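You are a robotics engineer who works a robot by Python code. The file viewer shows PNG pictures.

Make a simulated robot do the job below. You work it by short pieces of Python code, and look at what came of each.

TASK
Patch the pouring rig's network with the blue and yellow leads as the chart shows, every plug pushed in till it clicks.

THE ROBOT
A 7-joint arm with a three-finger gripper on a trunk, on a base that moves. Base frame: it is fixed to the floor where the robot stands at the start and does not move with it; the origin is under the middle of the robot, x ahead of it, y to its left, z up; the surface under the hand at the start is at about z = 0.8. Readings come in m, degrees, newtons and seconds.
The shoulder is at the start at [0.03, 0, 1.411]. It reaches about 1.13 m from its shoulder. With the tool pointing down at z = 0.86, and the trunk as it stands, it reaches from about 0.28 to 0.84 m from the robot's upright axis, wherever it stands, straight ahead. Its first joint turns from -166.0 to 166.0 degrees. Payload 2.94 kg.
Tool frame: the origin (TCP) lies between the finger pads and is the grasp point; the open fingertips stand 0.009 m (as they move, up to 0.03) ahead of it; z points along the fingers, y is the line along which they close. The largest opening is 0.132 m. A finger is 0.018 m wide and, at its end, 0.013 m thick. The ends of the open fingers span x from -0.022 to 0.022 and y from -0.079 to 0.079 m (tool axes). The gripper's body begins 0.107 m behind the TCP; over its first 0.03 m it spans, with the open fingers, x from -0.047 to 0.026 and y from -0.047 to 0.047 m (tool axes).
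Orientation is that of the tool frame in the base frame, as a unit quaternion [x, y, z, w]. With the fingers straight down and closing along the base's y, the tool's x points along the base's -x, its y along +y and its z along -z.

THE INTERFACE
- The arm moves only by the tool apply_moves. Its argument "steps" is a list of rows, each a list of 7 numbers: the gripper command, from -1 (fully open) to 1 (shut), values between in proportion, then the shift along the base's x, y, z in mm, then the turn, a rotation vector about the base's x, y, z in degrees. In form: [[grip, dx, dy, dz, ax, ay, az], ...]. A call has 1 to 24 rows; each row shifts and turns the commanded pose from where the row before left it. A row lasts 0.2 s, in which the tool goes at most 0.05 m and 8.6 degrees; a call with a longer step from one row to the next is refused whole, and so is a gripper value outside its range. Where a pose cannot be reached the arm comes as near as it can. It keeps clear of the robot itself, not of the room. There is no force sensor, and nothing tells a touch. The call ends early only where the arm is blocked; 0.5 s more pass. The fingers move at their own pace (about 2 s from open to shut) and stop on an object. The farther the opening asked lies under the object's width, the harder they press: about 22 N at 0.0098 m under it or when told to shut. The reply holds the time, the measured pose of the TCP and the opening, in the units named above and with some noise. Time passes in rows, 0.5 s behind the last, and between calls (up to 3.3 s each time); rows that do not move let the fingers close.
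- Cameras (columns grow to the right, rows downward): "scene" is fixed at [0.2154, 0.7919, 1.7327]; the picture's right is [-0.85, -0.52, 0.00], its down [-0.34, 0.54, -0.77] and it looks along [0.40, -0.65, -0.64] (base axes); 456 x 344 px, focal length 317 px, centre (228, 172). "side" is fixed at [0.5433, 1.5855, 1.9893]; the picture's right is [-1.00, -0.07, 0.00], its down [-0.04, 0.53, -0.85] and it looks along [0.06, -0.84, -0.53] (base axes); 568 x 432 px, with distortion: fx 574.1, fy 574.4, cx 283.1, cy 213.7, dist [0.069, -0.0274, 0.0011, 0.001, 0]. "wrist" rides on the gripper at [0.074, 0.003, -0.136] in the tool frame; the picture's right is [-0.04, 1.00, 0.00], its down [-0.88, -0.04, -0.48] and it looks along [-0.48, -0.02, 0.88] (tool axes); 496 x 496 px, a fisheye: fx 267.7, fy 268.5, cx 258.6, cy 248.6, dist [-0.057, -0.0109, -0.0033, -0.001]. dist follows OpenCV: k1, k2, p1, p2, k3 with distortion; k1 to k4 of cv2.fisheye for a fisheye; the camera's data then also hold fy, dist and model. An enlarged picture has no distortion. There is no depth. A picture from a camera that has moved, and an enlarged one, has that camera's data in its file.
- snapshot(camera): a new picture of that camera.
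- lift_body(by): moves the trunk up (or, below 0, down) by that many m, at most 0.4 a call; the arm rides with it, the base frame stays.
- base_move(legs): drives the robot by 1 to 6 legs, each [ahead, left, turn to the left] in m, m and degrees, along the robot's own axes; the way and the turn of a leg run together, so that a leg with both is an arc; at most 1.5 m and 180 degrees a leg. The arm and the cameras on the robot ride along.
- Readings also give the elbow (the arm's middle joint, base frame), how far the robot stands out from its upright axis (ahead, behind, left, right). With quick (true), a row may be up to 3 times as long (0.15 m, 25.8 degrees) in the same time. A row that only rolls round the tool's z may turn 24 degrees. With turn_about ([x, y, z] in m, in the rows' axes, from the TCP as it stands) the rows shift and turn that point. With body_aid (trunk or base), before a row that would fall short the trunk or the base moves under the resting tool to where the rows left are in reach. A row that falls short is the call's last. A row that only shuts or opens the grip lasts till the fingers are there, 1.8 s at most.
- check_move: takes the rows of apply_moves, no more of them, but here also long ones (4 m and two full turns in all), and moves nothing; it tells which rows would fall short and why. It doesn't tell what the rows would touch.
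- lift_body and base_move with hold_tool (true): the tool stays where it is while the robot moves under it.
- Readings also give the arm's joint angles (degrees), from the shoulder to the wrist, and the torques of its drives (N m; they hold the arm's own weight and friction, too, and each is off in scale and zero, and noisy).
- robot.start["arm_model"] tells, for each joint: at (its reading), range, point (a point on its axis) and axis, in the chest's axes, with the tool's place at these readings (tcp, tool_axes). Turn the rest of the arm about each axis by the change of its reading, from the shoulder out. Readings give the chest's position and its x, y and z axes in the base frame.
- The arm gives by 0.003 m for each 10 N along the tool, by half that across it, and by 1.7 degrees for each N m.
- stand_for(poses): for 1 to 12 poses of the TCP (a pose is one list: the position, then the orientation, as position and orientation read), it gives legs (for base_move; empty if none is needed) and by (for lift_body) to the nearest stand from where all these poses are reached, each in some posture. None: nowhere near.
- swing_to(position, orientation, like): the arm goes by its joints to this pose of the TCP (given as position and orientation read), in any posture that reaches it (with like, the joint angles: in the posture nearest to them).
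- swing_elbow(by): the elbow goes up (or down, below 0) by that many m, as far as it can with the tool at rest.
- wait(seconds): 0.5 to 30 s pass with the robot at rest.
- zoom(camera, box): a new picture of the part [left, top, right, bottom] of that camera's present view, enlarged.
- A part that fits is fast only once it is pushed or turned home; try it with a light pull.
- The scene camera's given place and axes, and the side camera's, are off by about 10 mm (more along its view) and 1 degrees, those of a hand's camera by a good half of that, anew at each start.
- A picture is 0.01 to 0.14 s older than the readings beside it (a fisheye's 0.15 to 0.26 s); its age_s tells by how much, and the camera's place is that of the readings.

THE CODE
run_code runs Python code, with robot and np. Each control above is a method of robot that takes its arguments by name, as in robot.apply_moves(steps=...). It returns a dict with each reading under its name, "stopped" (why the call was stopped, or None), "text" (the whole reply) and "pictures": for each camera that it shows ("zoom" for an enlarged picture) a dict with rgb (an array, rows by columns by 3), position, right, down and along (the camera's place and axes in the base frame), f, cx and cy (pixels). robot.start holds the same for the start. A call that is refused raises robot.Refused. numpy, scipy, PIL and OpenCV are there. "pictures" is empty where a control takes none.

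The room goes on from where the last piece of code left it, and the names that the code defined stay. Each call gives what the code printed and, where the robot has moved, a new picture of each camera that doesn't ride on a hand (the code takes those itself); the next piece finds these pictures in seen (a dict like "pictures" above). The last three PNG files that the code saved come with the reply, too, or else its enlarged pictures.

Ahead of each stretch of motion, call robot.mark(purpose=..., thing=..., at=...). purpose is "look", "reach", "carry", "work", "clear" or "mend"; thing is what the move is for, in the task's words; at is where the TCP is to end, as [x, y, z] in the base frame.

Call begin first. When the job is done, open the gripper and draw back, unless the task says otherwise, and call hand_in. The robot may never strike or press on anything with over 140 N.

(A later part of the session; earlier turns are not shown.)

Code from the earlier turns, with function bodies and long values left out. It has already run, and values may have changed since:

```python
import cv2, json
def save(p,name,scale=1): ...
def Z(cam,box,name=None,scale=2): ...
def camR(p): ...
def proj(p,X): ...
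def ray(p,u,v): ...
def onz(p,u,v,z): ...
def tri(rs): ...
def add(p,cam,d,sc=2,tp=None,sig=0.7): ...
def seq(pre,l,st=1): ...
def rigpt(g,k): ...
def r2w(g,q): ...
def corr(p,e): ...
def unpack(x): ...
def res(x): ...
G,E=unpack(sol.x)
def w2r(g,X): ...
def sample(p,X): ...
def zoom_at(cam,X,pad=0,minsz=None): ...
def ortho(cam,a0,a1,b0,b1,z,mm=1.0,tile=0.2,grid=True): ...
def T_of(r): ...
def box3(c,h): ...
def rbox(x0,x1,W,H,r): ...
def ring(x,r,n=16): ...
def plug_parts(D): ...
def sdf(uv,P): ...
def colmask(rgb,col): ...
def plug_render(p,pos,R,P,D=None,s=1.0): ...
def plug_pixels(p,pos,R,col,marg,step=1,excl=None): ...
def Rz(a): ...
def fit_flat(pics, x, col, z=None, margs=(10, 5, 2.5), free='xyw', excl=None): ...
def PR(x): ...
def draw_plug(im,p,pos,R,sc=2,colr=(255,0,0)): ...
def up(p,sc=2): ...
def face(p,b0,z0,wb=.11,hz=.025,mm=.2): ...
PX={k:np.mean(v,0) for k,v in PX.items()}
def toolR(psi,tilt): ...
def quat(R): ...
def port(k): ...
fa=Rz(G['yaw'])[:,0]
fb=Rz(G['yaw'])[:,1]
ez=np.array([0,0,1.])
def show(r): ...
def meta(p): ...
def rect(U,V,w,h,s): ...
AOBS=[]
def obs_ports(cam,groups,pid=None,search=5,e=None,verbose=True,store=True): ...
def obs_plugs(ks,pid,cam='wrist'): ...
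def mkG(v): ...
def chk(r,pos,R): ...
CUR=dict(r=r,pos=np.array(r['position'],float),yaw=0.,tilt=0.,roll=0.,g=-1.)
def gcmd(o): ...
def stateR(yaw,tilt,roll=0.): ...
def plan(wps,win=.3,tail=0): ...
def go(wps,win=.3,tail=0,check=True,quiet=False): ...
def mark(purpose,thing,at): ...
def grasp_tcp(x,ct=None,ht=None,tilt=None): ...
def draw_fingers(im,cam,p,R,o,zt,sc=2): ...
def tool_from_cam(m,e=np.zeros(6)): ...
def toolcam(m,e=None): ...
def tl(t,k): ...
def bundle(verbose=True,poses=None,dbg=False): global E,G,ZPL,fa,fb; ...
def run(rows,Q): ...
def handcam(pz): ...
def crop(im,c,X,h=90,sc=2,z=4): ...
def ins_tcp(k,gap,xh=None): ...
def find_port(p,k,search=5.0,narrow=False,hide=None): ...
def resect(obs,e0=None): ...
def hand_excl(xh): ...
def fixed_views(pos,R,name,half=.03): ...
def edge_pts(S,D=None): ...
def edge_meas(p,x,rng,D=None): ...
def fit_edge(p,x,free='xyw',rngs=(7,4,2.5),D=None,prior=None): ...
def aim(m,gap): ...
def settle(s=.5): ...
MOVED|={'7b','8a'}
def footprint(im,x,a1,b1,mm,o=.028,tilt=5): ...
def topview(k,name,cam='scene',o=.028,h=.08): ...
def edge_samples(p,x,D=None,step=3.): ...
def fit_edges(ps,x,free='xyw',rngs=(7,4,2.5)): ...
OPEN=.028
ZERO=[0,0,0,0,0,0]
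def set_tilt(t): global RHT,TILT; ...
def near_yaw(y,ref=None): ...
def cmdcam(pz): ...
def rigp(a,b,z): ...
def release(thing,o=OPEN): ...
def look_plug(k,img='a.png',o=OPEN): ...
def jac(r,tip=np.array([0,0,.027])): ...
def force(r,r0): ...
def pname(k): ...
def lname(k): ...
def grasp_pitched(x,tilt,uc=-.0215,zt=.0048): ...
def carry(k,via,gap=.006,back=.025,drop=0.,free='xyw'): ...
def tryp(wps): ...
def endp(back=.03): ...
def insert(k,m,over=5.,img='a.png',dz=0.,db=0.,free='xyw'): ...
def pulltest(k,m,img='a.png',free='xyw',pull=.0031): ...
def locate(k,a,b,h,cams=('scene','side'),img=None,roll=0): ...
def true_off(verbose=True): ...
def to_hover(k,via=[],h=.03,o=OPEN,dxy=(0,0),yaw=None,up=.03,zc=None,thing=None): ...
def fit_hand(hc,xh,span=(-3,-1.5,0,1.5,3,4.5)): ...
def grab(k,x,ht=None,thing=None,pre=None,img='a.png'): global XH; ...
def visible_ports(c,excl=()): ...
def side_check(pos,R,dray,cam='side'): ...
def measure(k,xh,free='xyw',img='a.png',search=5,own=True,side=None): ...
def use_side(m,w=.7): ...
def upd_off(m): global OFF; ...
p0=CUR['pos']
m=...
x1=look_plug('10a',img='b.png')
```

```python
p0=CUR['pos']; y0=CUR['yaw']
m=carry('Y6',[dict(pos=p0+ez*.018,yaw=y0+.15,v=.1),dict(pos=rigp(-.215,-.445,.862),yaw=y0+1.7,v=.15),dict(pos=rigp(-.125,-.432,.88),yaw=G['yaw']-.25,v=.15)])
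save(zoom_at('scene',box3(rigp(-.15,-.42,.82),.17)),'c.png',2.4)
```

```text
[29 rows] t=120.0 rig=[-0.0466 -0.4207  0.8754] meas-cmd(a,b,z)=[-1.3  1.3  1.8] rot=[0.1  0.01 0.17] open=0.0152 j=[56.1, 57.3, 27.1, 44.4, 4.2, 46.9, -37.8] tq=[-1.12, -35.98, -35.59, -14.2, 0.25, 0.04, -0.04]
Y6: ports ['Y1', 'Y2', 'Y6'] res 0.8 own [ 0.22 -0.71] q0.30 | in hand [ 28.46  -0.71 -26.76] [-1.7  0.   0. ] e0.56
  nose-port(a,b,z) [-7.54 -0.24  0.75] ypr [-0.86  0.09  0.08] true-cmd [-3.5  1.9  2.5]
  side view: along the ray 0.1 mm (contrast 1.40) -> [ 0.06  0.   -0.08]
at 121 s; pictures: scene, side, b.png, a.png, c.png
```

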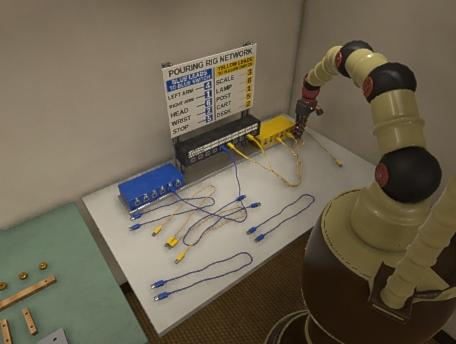

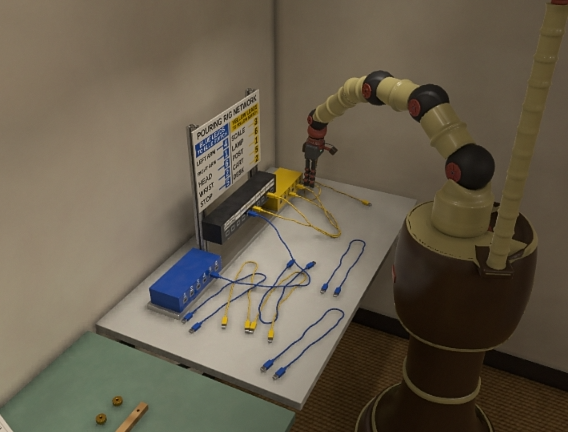

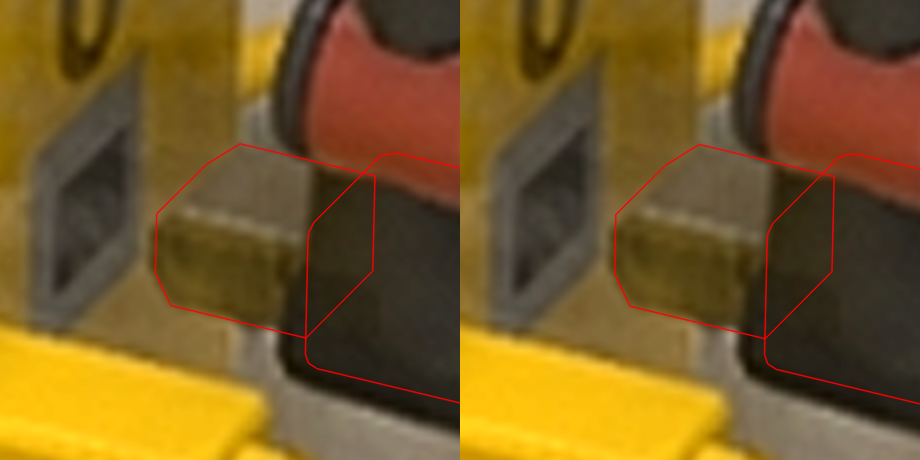

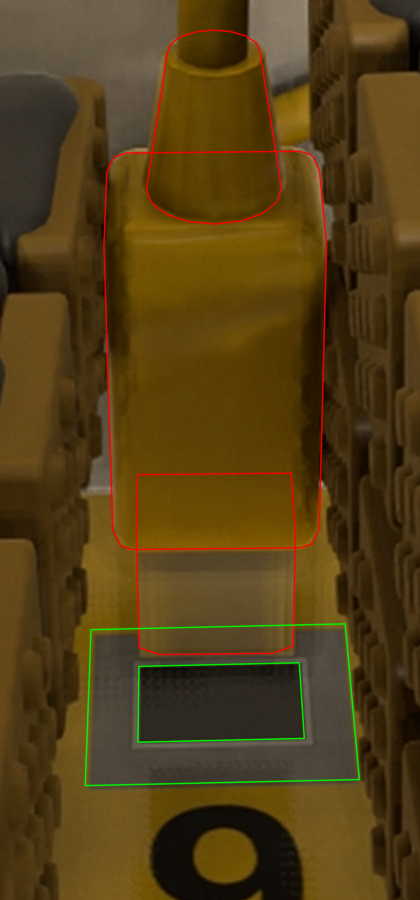

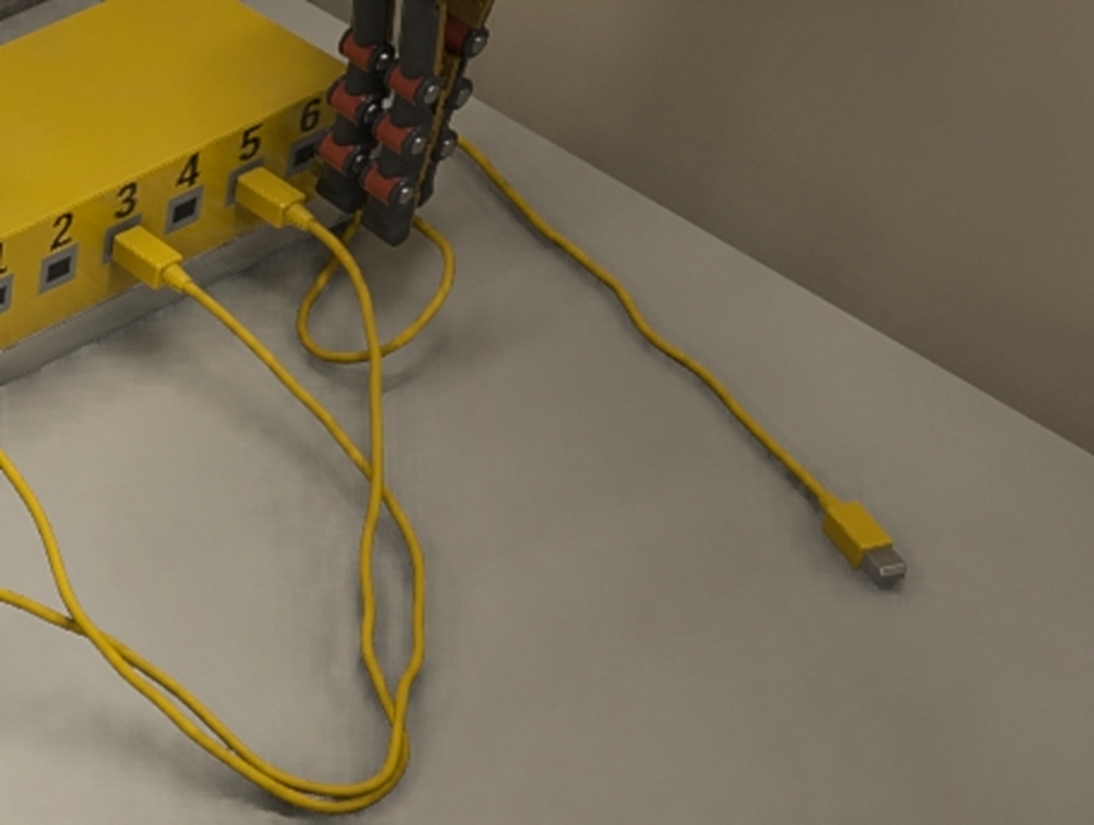

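```python
AOBS.extend(m['obs']); use_side(m,.7)
m2=insert('Y6',m); upd_off(m)
im=ortho('scene',-.5,.1,-.6,.6,0.805); save(im,'c.png')
locate('10b',-.275,-.44,168,img='b.png');
```

```text
entering [ 3.3 -2.5  0.2]
home [13.2 -2.8 -5.3]
Y6: ports ['Y1', 'Y2', 'Y4'] res 0.4 own [0. 0.] q9.00 | in hand [ 28.45  -0.71 -26.82] [-1.8  0.   0. ] e0.53
  nose-port(a,b,z) [12.18 -0.15 -1.11] ypr [-0.07  0.03  0.19] true-cmd [0.2 1.7 1.3]
pull [-8.9  0.3  3.6] held back 3.71 mm, depth by hand 12.24 HOLDS
10b [-0.2961 -0.4448  0.805 ] hd 160.1 col 0.13 edge 0.79 | free dz -0.7 p -1.3 r 0.6 e 0.84
at 124 s; pictures: scene, side, a.png, c.png, b.png
```

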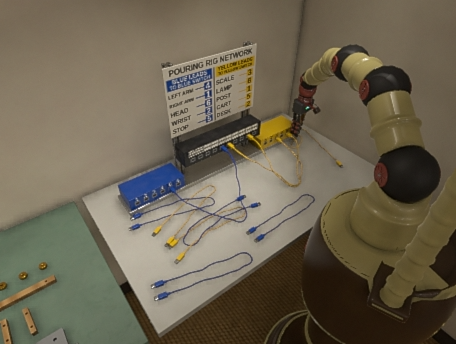

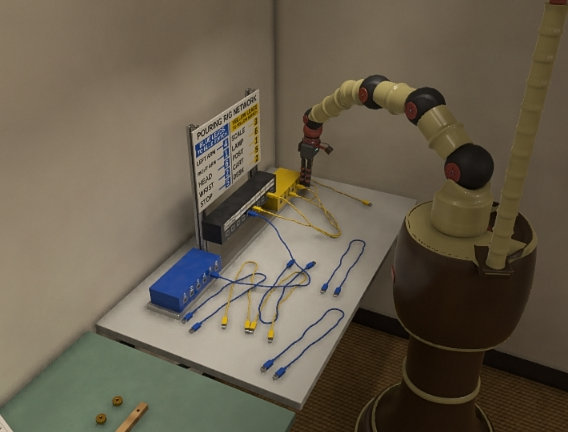

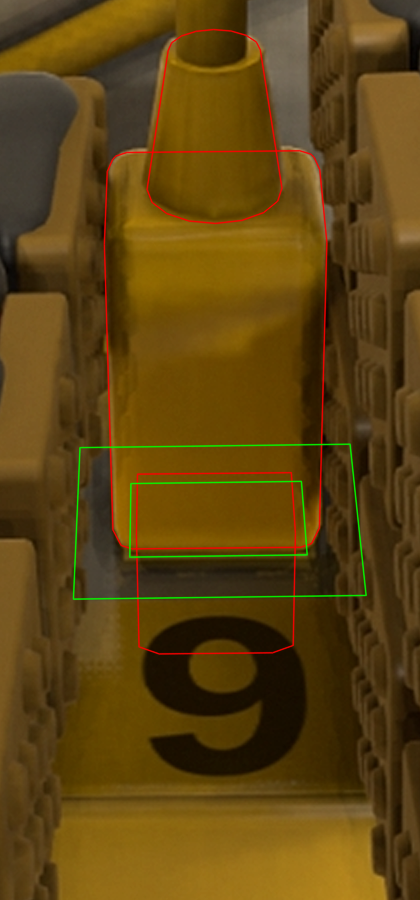

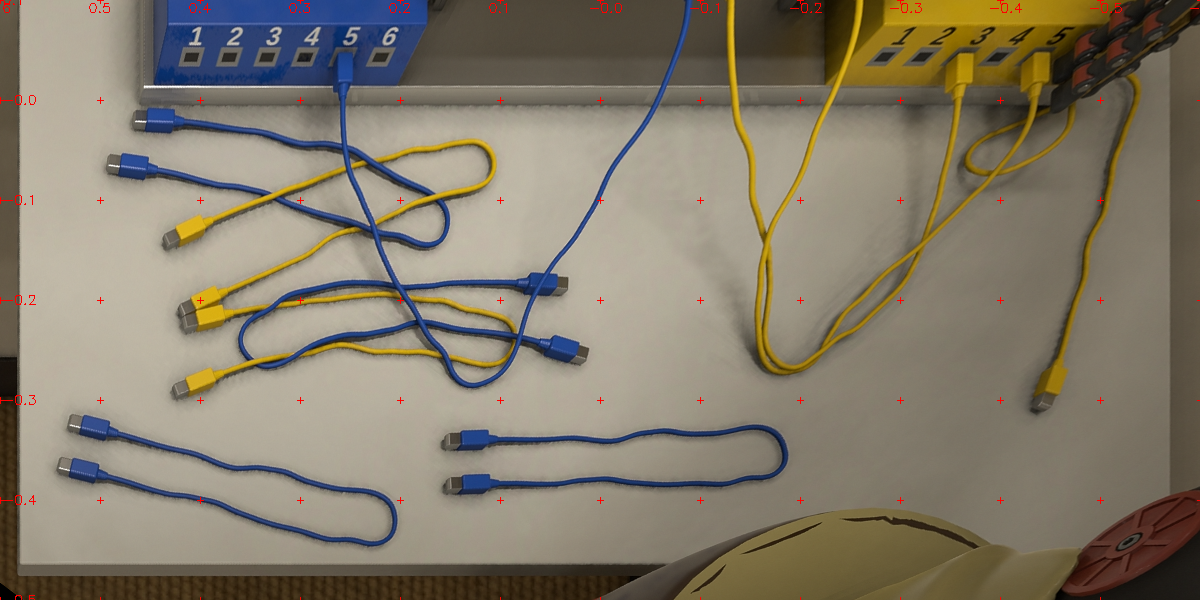

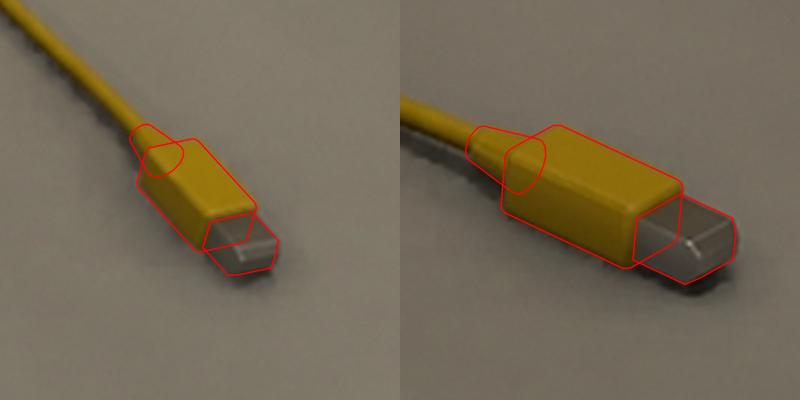

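```python
locate('1a',-.018,.454,86,img='b.png'); locate('1b',-.063,.48,81); locate('2a',-.135,.423,115)
ps=zoom_at('scene',box3(rigp(-.01,.46,.81),.04),minsz=70); pi_=zoom_at('side',box3(rigp(-.01,.46,.81),.04),minsz=70); ims=[]
for pz,cam in((ps,'scene'),(pi_,'side')):
    c=corr(pz,E[cam]); im=up(c,3)
    for P in([(-.001,.40,.821),(-.001,.46,.821),(.05,.46,.821)],[(-.001,.40,.799),(-.001,.46,.799),(.05,.46,.799)],[(0,.449,.821),(0,.449,.878)]):
        uv=proj(c,r2w(G,np.array(P))); cv2.polylines(im,[np.round((uv*3-.5)*16).astype(np.int32)],False,(0,255,0),1,cv2.LINE_AA,4)
    ims.append(crop(im,c,rigp(-.005,.458,.81),h=280,sc=3,z=1))
save(np.hstack(ims),'a.png')
x=PX['1a']
for tilt in(0,3):
    g=grasp_tcp(x,ct=-.017,tilt=tilt); print(tilt,w2r(G,g),chk(CUR['r'],g,stateR(x[3],tilt)))
save(ortho('scene',-.36,.04,.0,.58,0.803,mm=.5),'c.png')
```

```text
1a [-0.0195  0.4548  0.805 ] hd 86.8 col 0.14 edge 0.83 | free dz 0.2 p -0.7 r 0.8 e 0.84
1b [-0.0642  0.4809  0.805 ] hd 81.4 col 0.10 edge 0.79 | free dz 0.0 p -0.9 r 0.3 e 0.82
2a [-0.1365  0.4238  0.805 ] hd 114.6 col 0.13 edge 0.84 | free dz -0.2 p 0.9 r 1.2 e 0.84
0 [-0.0186  0.4718  0.8311] every row is in reach
3 [-0.0187  0.4702  0.8311] every row is in reach
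at 124 s; pictures: scene, side, b.png, a.png, c.png
```

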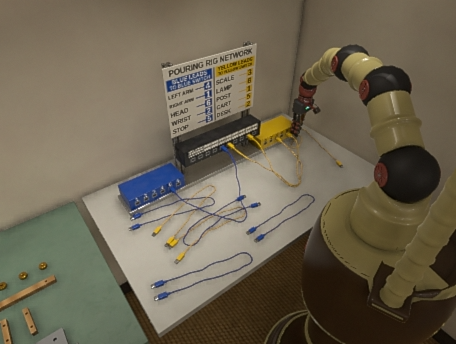

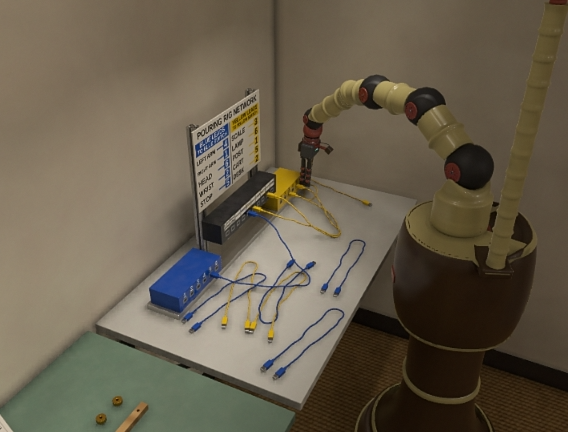

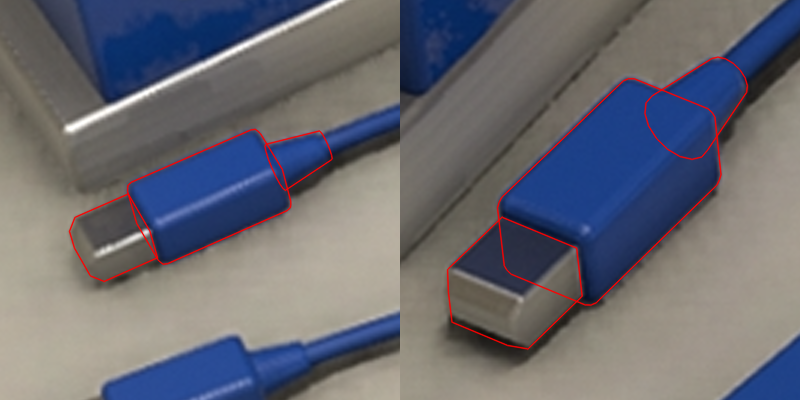

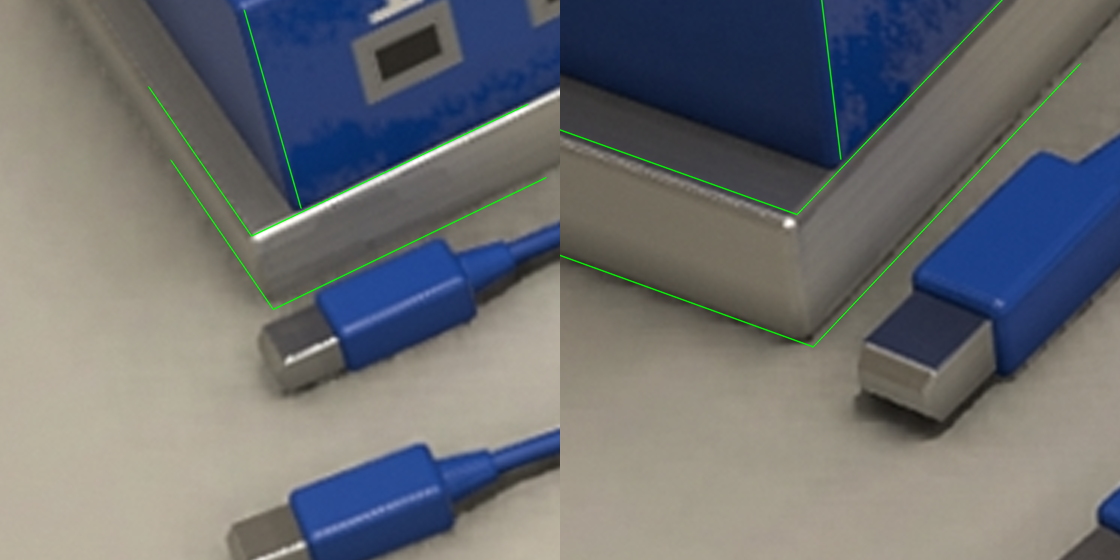

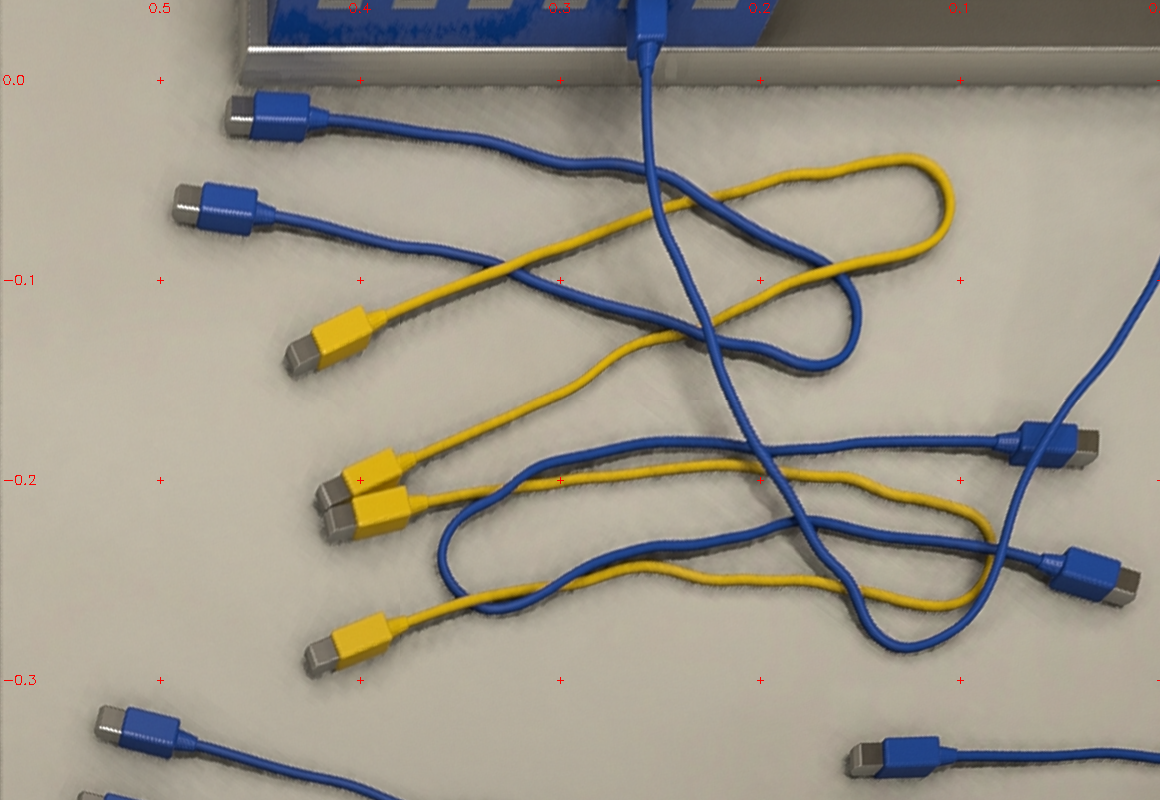

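```python
release('yellow lead',.023)
OFF=Rz(G['yaw'])@np.array([-.0012,.002,.002])
set_tilt(1.); x=PX['1a']; g=grasp_tcp(x,ct=-.0165,ht=.002); mark('reach','blue lead',g); gc=g-OFF; q0=w2r(G,CUR['pos'])
wp=[dict(pos=rigp(q0[0]-.005,q0[1],q0[2]+.035),v=.11),dict(pos=rigp(-.13,-.28,1.0),yaw=G['yaw']+.2,g=gcmd(.022),v=.24),dict(pos=rigp(-.14,.2,1.0),yaw=x[3]-.3,v=.245),dict(pos=gc+[0,0,.085]-fa*.02,yaw=x[3],tilt=1,v=.245),dict(pos=gc+[0,0,.04],v=.13)]
print(tryp(wp)); go(wp); settle(); x1=look_plug('1a',img='b.png')
pz=cmdcam(zoom_at('wrist',box3(x1[:3],.035),minsz=90)); im=draw_plug(np.clip(up(pz)*1.3,0,255).astype(np.uint8),pz,*PR(x1)); d=x1[:3]-x[:3]
uv=proj(pz,d+r2w(G,np.array([(-.0005,.42,.799),(-.0005,.46,.799),(.03,.46,.799),(.03,.46,.82),(-.0005,.46,.82),(-.0005,.42,.82)]))); cv2.polylines(im,[np.round((uv*2-.5)*16).astype(np.int32)],False,(255,255,0),1,cv2.LINE_AA,4)
save(draw_fingers(im,pz,grasp_tcp(x1,ct=-.0165,ht=.002),stateR(x1[3],1),.022,.029),'a.png')
```

```text
released 0.0233 125.2 [-0.19, -37.29, -35.89, -14.24, 0.18, 0.05, -0.13]
(25, 'every row is in reach')
[25 rows] t=132.3 rig=[-0.019   0.4695  0.8678] meas-cmd(a,b,z)=[-1.6  0.7 -0.5] rot=[-0.22  0.34 -0.04] open=0.0218 j=[-11.5, 71.2, 16.4, 32.1, 1.0, 59.6, -54.2] tq=[-0.75, -38.67, -36.96, -15.85, 0.05, 0.35, -0.11]
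1a shift in plug axes [1.92 1.69 0.  ] dyaw -0.02 e 0.73 mono dz 0.47
at 133 s; pictures: scene, side, b.png, a.png
```

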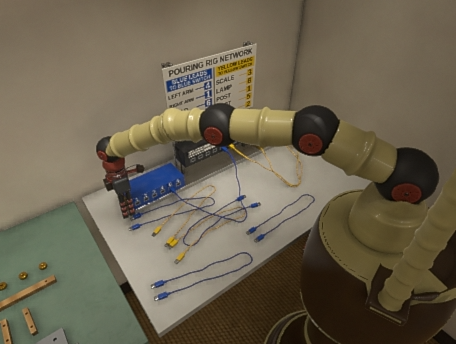

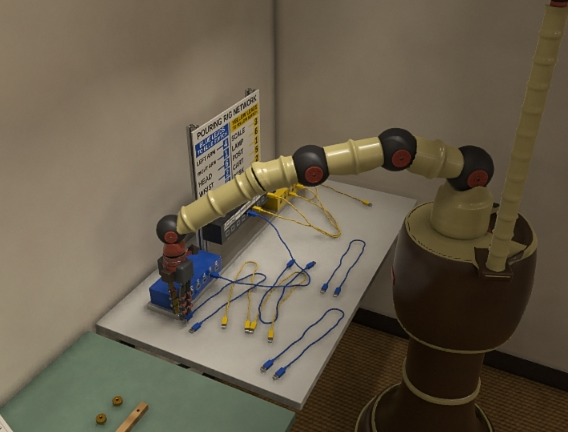

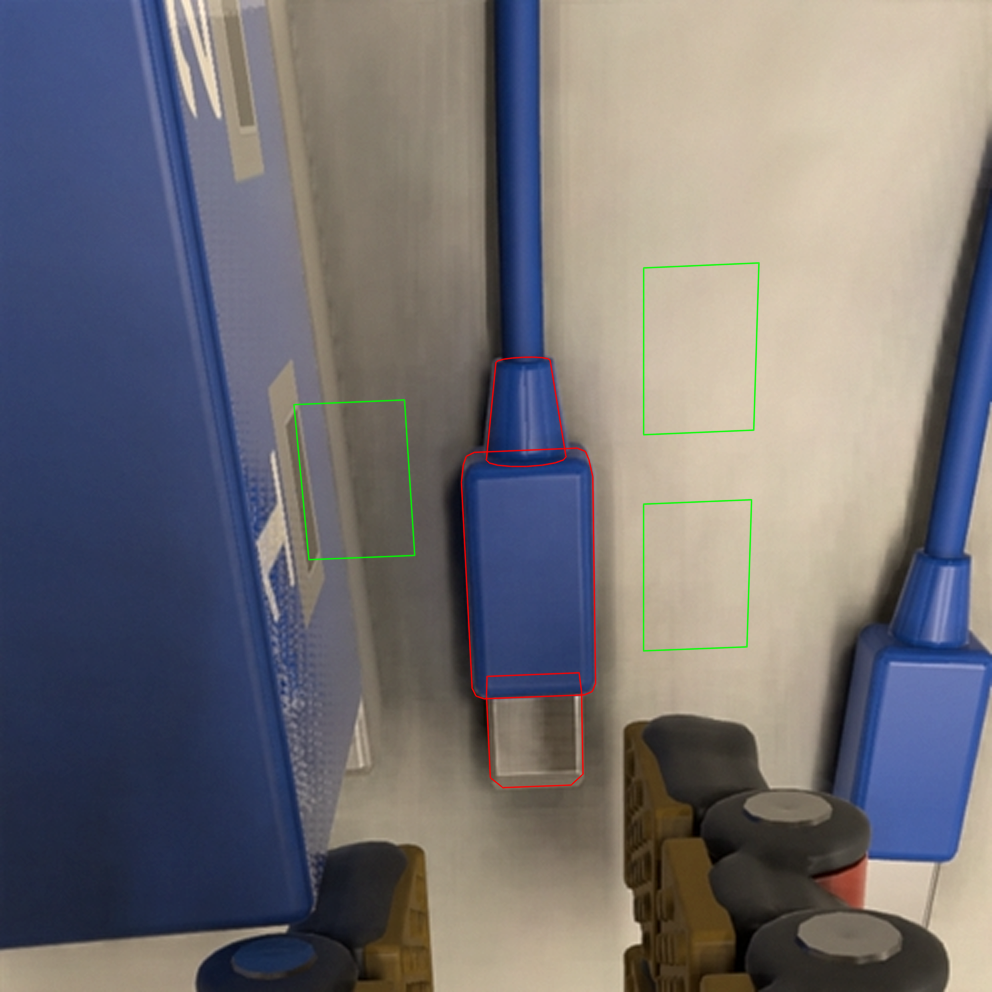

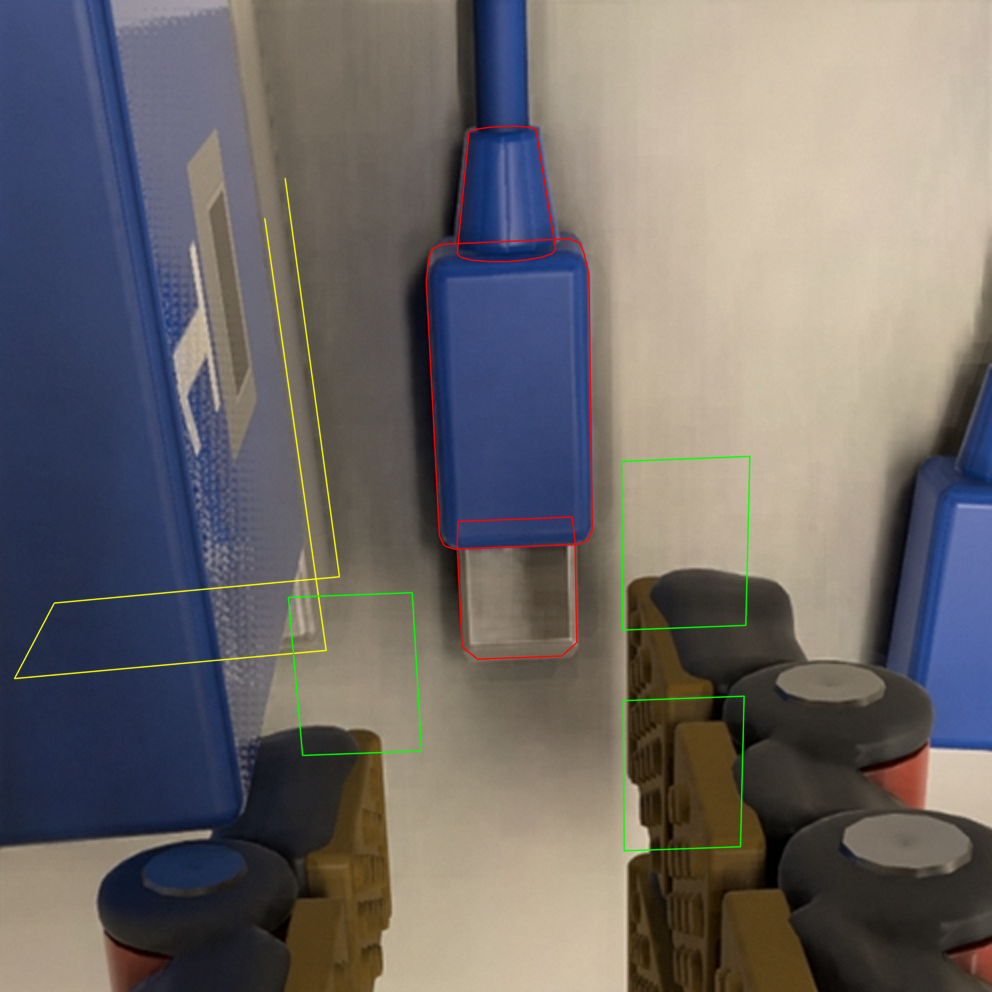

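```python
MOVED.add('1a'); g=grasp_tcp(x1,ct=-.0158,ht=.0022); mark('reach','blue lead',g); gc=g-OFF
rows,Q=plan([dict(pos=gc+[0,0,.024],yaw=x1[3],v=.07),dict(pos=gc,v=.045)]); r=run(rows+[[1.]+ZERO],Q)
pz=cmdcam(zoom_at('wrist',box3(x1[:3],.035),minsz=90)); best=[]
for dy in(0,.06,.12):
    xx=x1.copy(); xx[3]+=dy; best.append(fit_edges([pz],xx,rngs=(14,8,4,2.5)))
x2,e=max(best,key=lambda t:t[1]); print((x2-x1)[:3]*1e3,np.degrees(x2[3]-x1[3]),e)
save(draw_plug(np.clip(up(pz)*1.3,0,255).astype(np.uint8),pz,*PR(x2)),'a.png')
```

```text
[7 rows] t=135.3 rig=[-0.0216  0.4699  0.8297] meas-cmd=[-2.6 -0.2  1.2] open=0.0124 tq=[-0.34, -37.76, -36.57, -15.15, 0.07, 0.28, -0.1] stop=None
[1.597  0.2134 0.    ] 8.14302437214678 0.6948126486504811
at 135 s; pictures: scene, side, a.png
```

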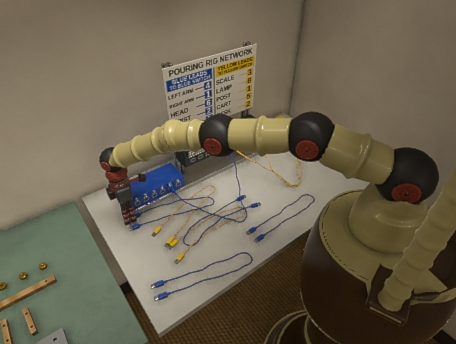

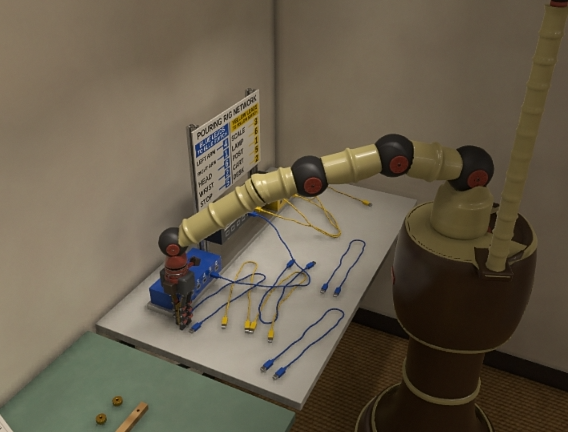

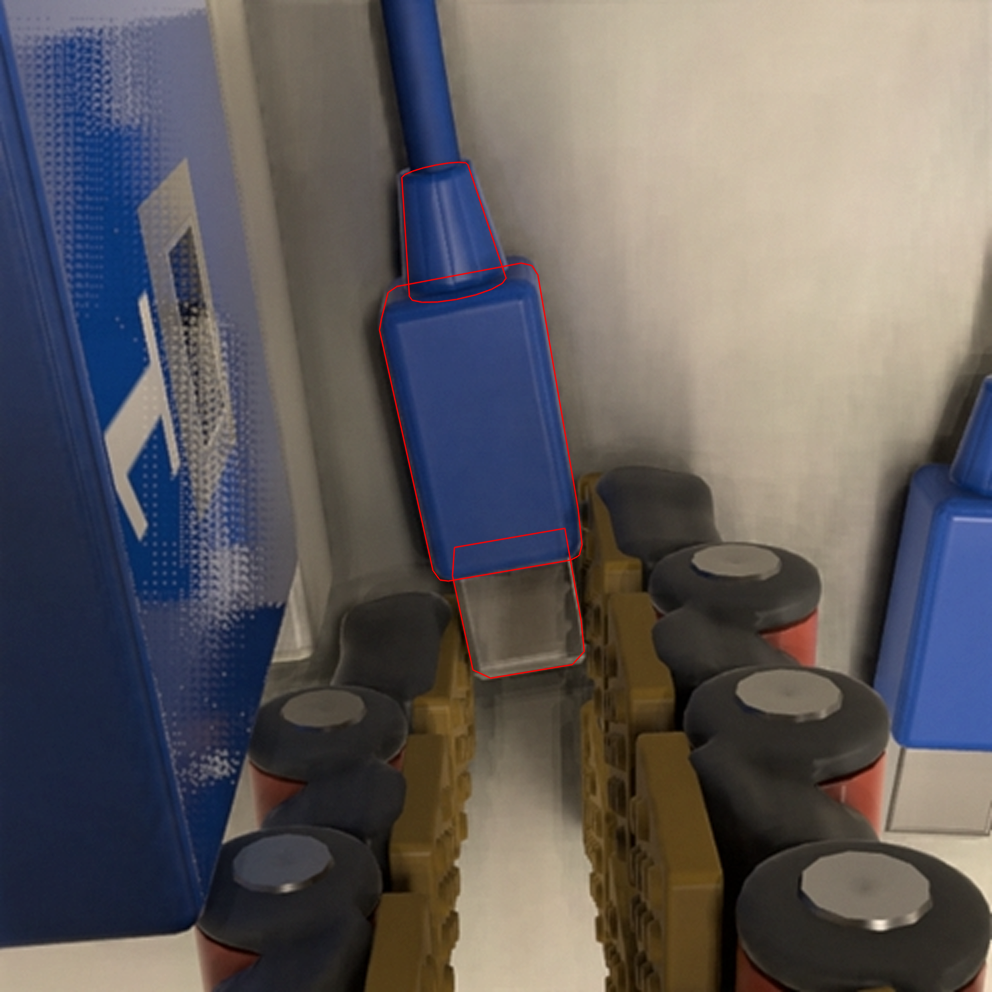

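```python
rel=Rz(CUR['yaw']).T@(x2[:3]-(CUR['pos']+OFF)); dy=x2[3]-CUR['yaw']; yaw=G['yaw']+np.radians(113)-dy
t=rigp(-.190,.449,ZPL+.0004)-Rz(yaw)@rel; mark('carry','blue lead out of the weave',t); t=t-OFF; p0=CUR['pos']
go([dict(pos=p0-fa*.008+fb*.002+ez*.028,v=.08),dict(pos=(p0+t)/2+fb*.014+ez*.04,yaw=(yaw+CUR['yaw'])/2,v=.12),dict(pos=t+ez*.028-fa*.006+fb*.003,yaw=yaw,v=.12),dict(pos=t,v=.06)])
save(ortho('scene',-.36,.04,.0,.58,0.803,mm=.5),'c.png'); Z('wrist',[100,10,400,310],'a.png')
```

```text
[14 rows] t=138.5 rig=[-0.1965  0.4596  0.8314] meas-cmd(a,b,z)=[-2.7 -1.   2.5] rot=[0.01 0.41 0.13] open=0.0124 j=[-19.1, 45.7, 39.8, 57.0, 1.8, 37.0, -65.6] tq=[-1.0, -32.19, -32.0, -11.76, -0.07, 0.33, 0.05]
at 139 s; pictures: scene, side, c.png, a.png
```

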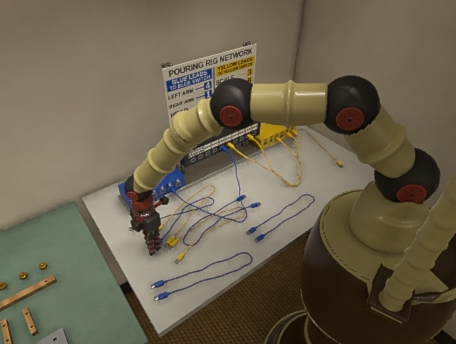

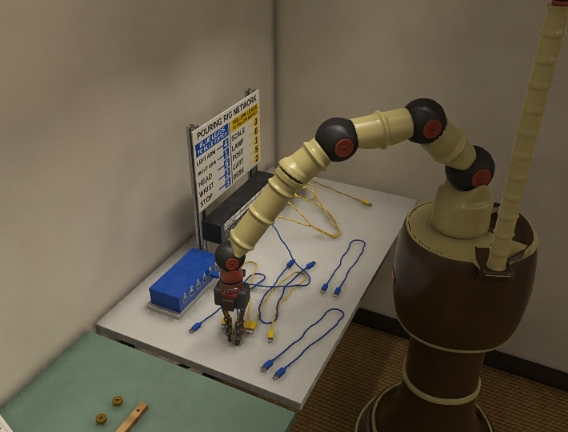

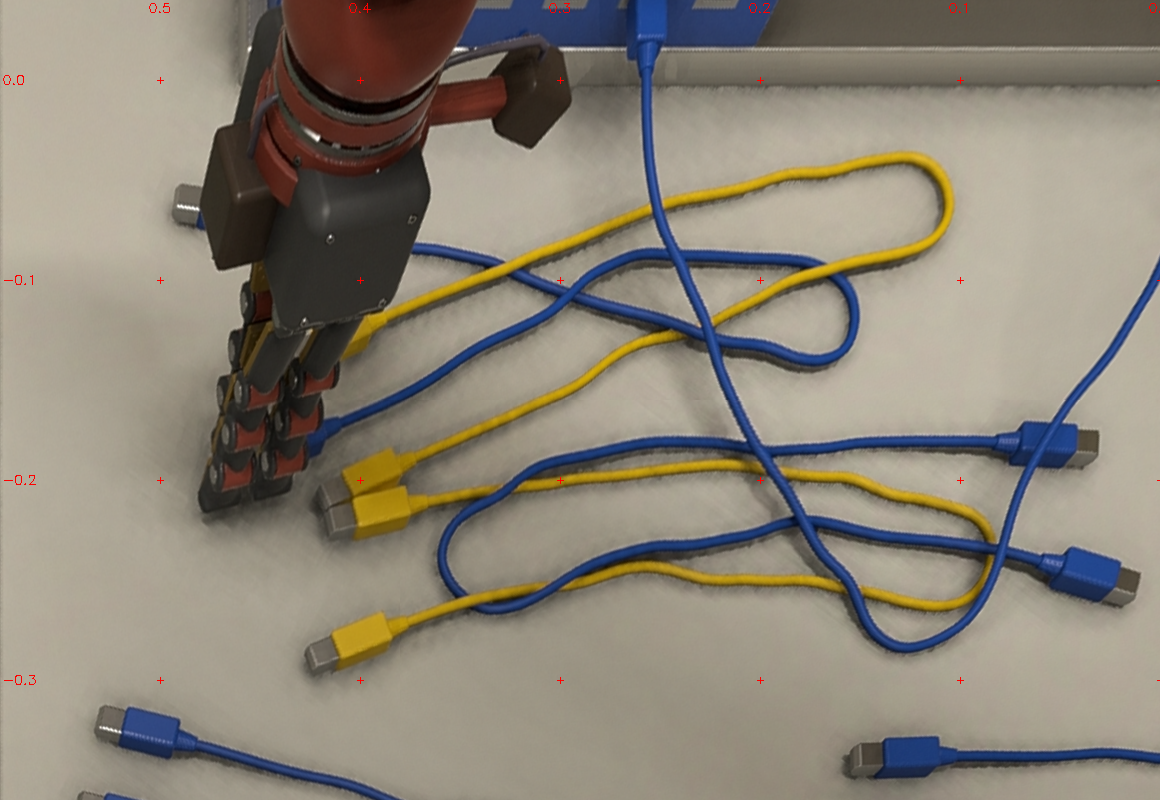

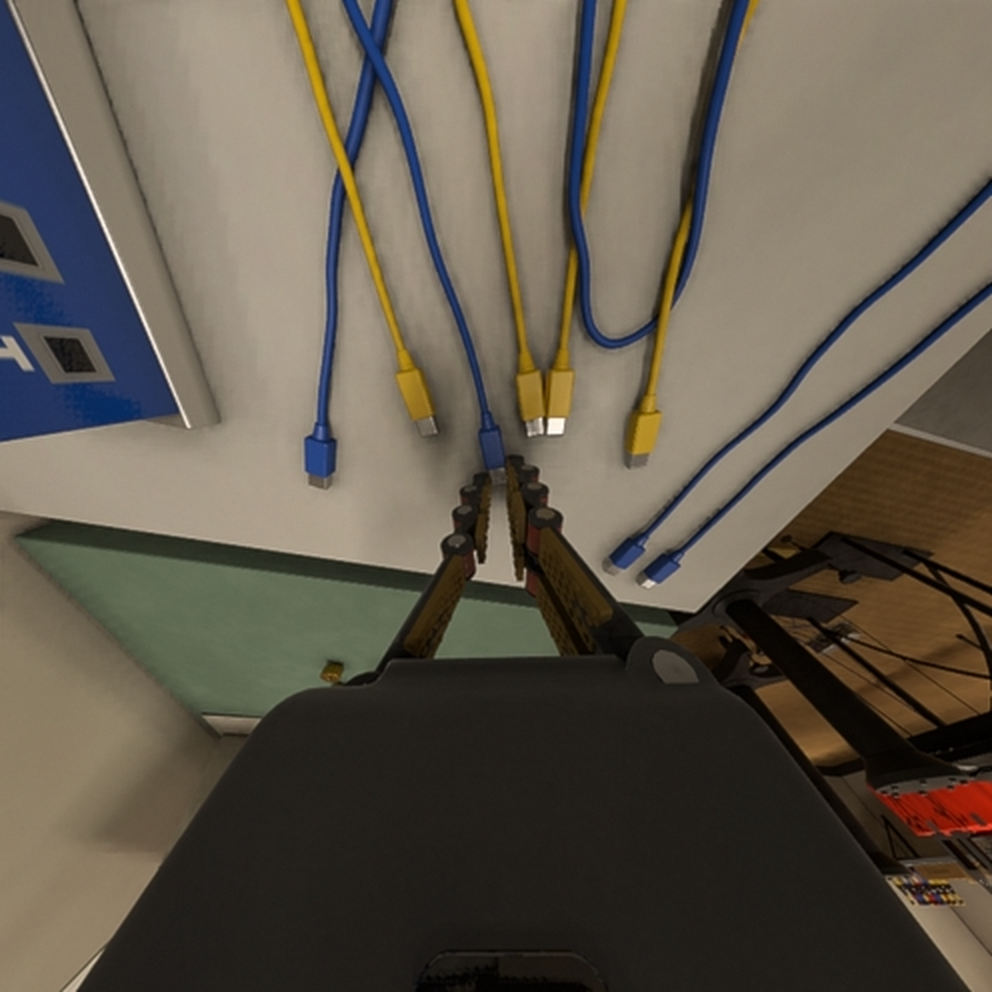

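```python
release('blue lead',.026); set_tilt(5.); OFF=Rz(G['yaw'])@np.array([-.0022,.0005,.0018])
to_hover('2a',up=.022,zc=.87,h=.028)
x1=look_plug('2a',img='b.png')
print(grab('2a',x1))
```

```text
released 0.0263 139.5 [-0.63, -31.49, -32.91, -12.0, -0.01, 0.4, 0.04]
[6 rows] t=141.6 rig=[-0.1256  0.3993  0.8591] meas-cmd(a,b,z)=[-2.6  0.9  1.9] rot=[-0.39 -0.05 -0.05] open=0.0285 j=[-10.0, 45.2, 38.1, 55.7, 7.3, 40.3, -88.5] tq=[-0.76, -32.12, -33.3, -12.88, 0.08, 0.32, 0.07]
2a shift in plug axes [0.7  0.48 0.  ] dyaw -0.93 e 0.60 mono dz -1.08
[5 rows] t=144.2 rig=[-0.1271  0.398   0.8314] meas-cmd=[-3.  -0.7  2.2] open=0.015 tq=[-0.45, -33.31, -33.21, -12.04, 0.14, 0.35, -0.12] stop=None
start [ 27.29  -0.3  -26.04] fit [ 27.06  -0.36 -26.04] -0.57 0.63 | mono [ 27.88  -0.38 -27.17] 0.66 | +pitch [ 27.64  -0.38 -27.02] 1.3
True
at 144 s; pictures: scene, side, b.png, a.png
```

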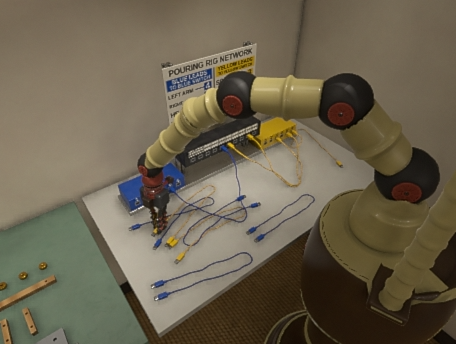

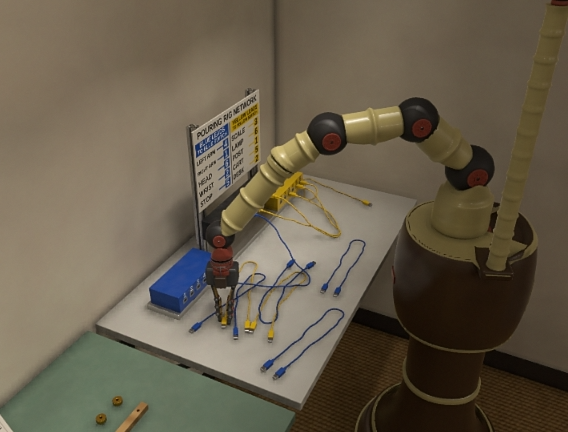

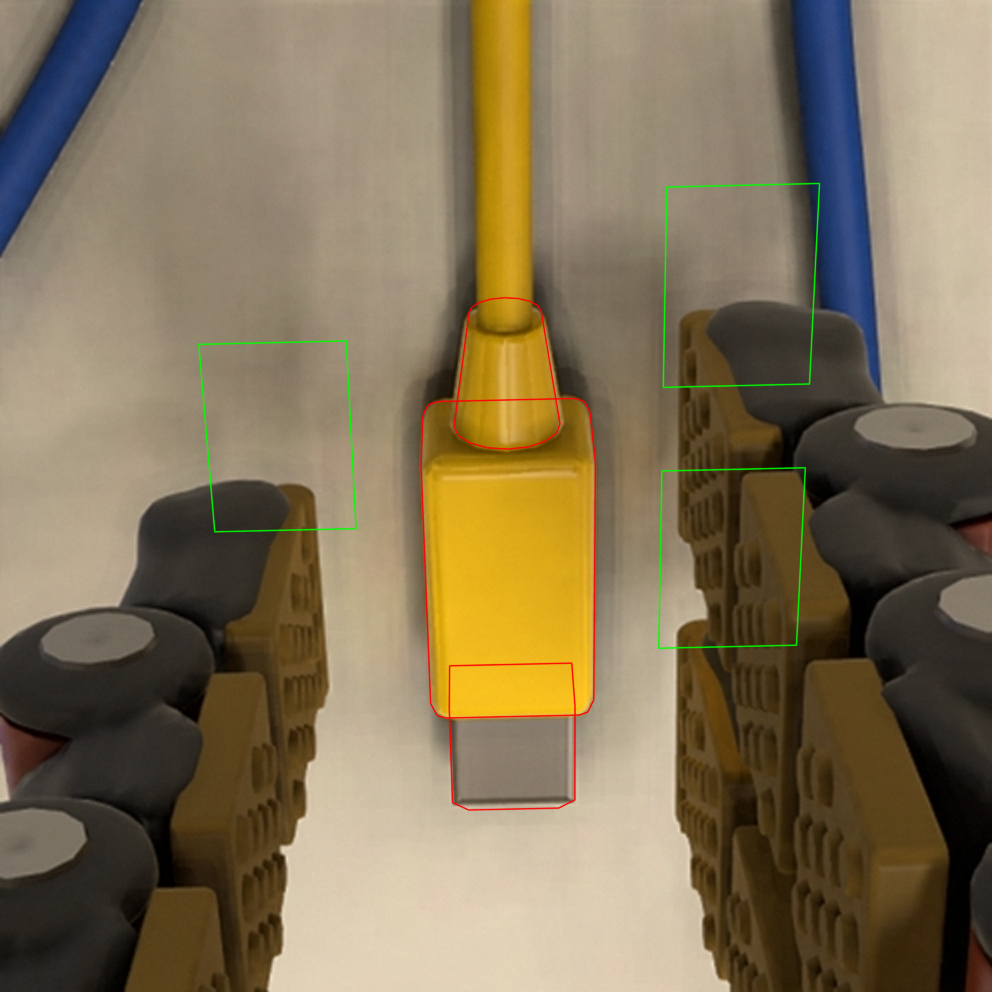

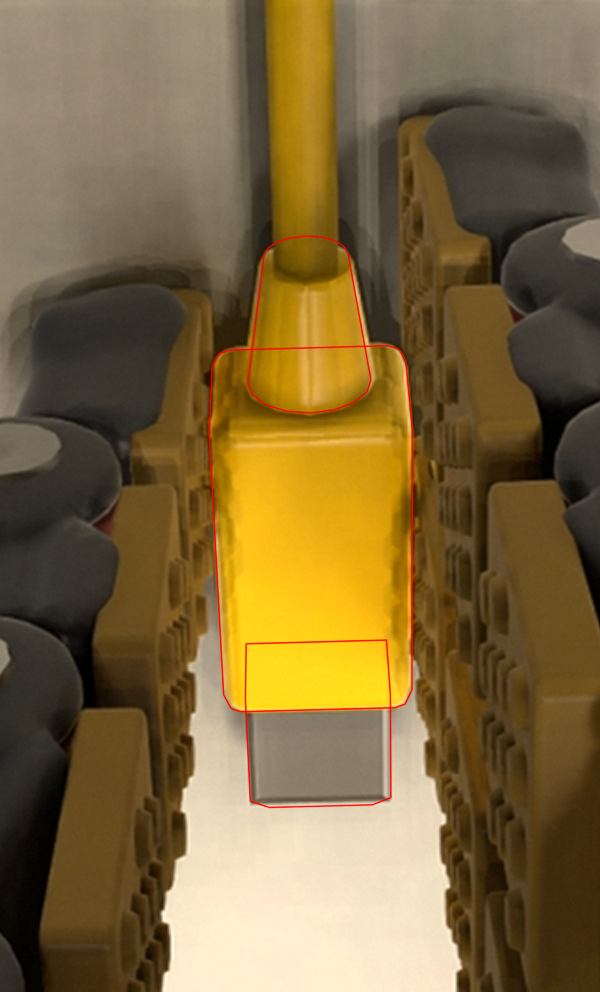

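```python
t,yaw=ins_tcp('Y1',.006); mark('carry','yellow lead to yellow switch port 1',t); p0=CUR['pos']
go([dict(pos=rigp(-.13,.43,.92),v=.13),dict(pos=rigp(-.12,.36,1.09),yaw=G['yaw']+1.2,v=.16),dict(pos=rigp(-.13,.16,1.14),yaw=G['yaw']+.3,v=.16),dict(pos=rigp(-.14,-.05,1.07),yaw=G['yaw']-.05,v=.16)])
def pile(name,cam='side',c=(-.15,.2,.84),h=.22,sc=2): save(zoom_at(cam,np.vstack([box3(rigp(*c),h),rigp(c[0],c[1],c[2]+.1)])),name,sc)
pile('a.png'); save(ortho('scene',-.5,.1,-.6,.6,0.805),'b.png'); pile('c.png','scene',sc=2.4)
```

```text
[25 rows] t=150.9 rig=[-0.1447 -0.0497  1.0717] meas-cmd(a,b,z)=[-4.7  0.3  1.7] rot=[-0.04  0.3   0.27] open=0.015 j=[28.2, 6.9, 41.6, 87.5, 0.5, 39.1, -4.2] tq=[-0.49, -22.47, -31.93, -13.08, -0.1, 0.21, 0.08]
at 151 s; pictures: scene, side, a.png, b.png, c.png
```

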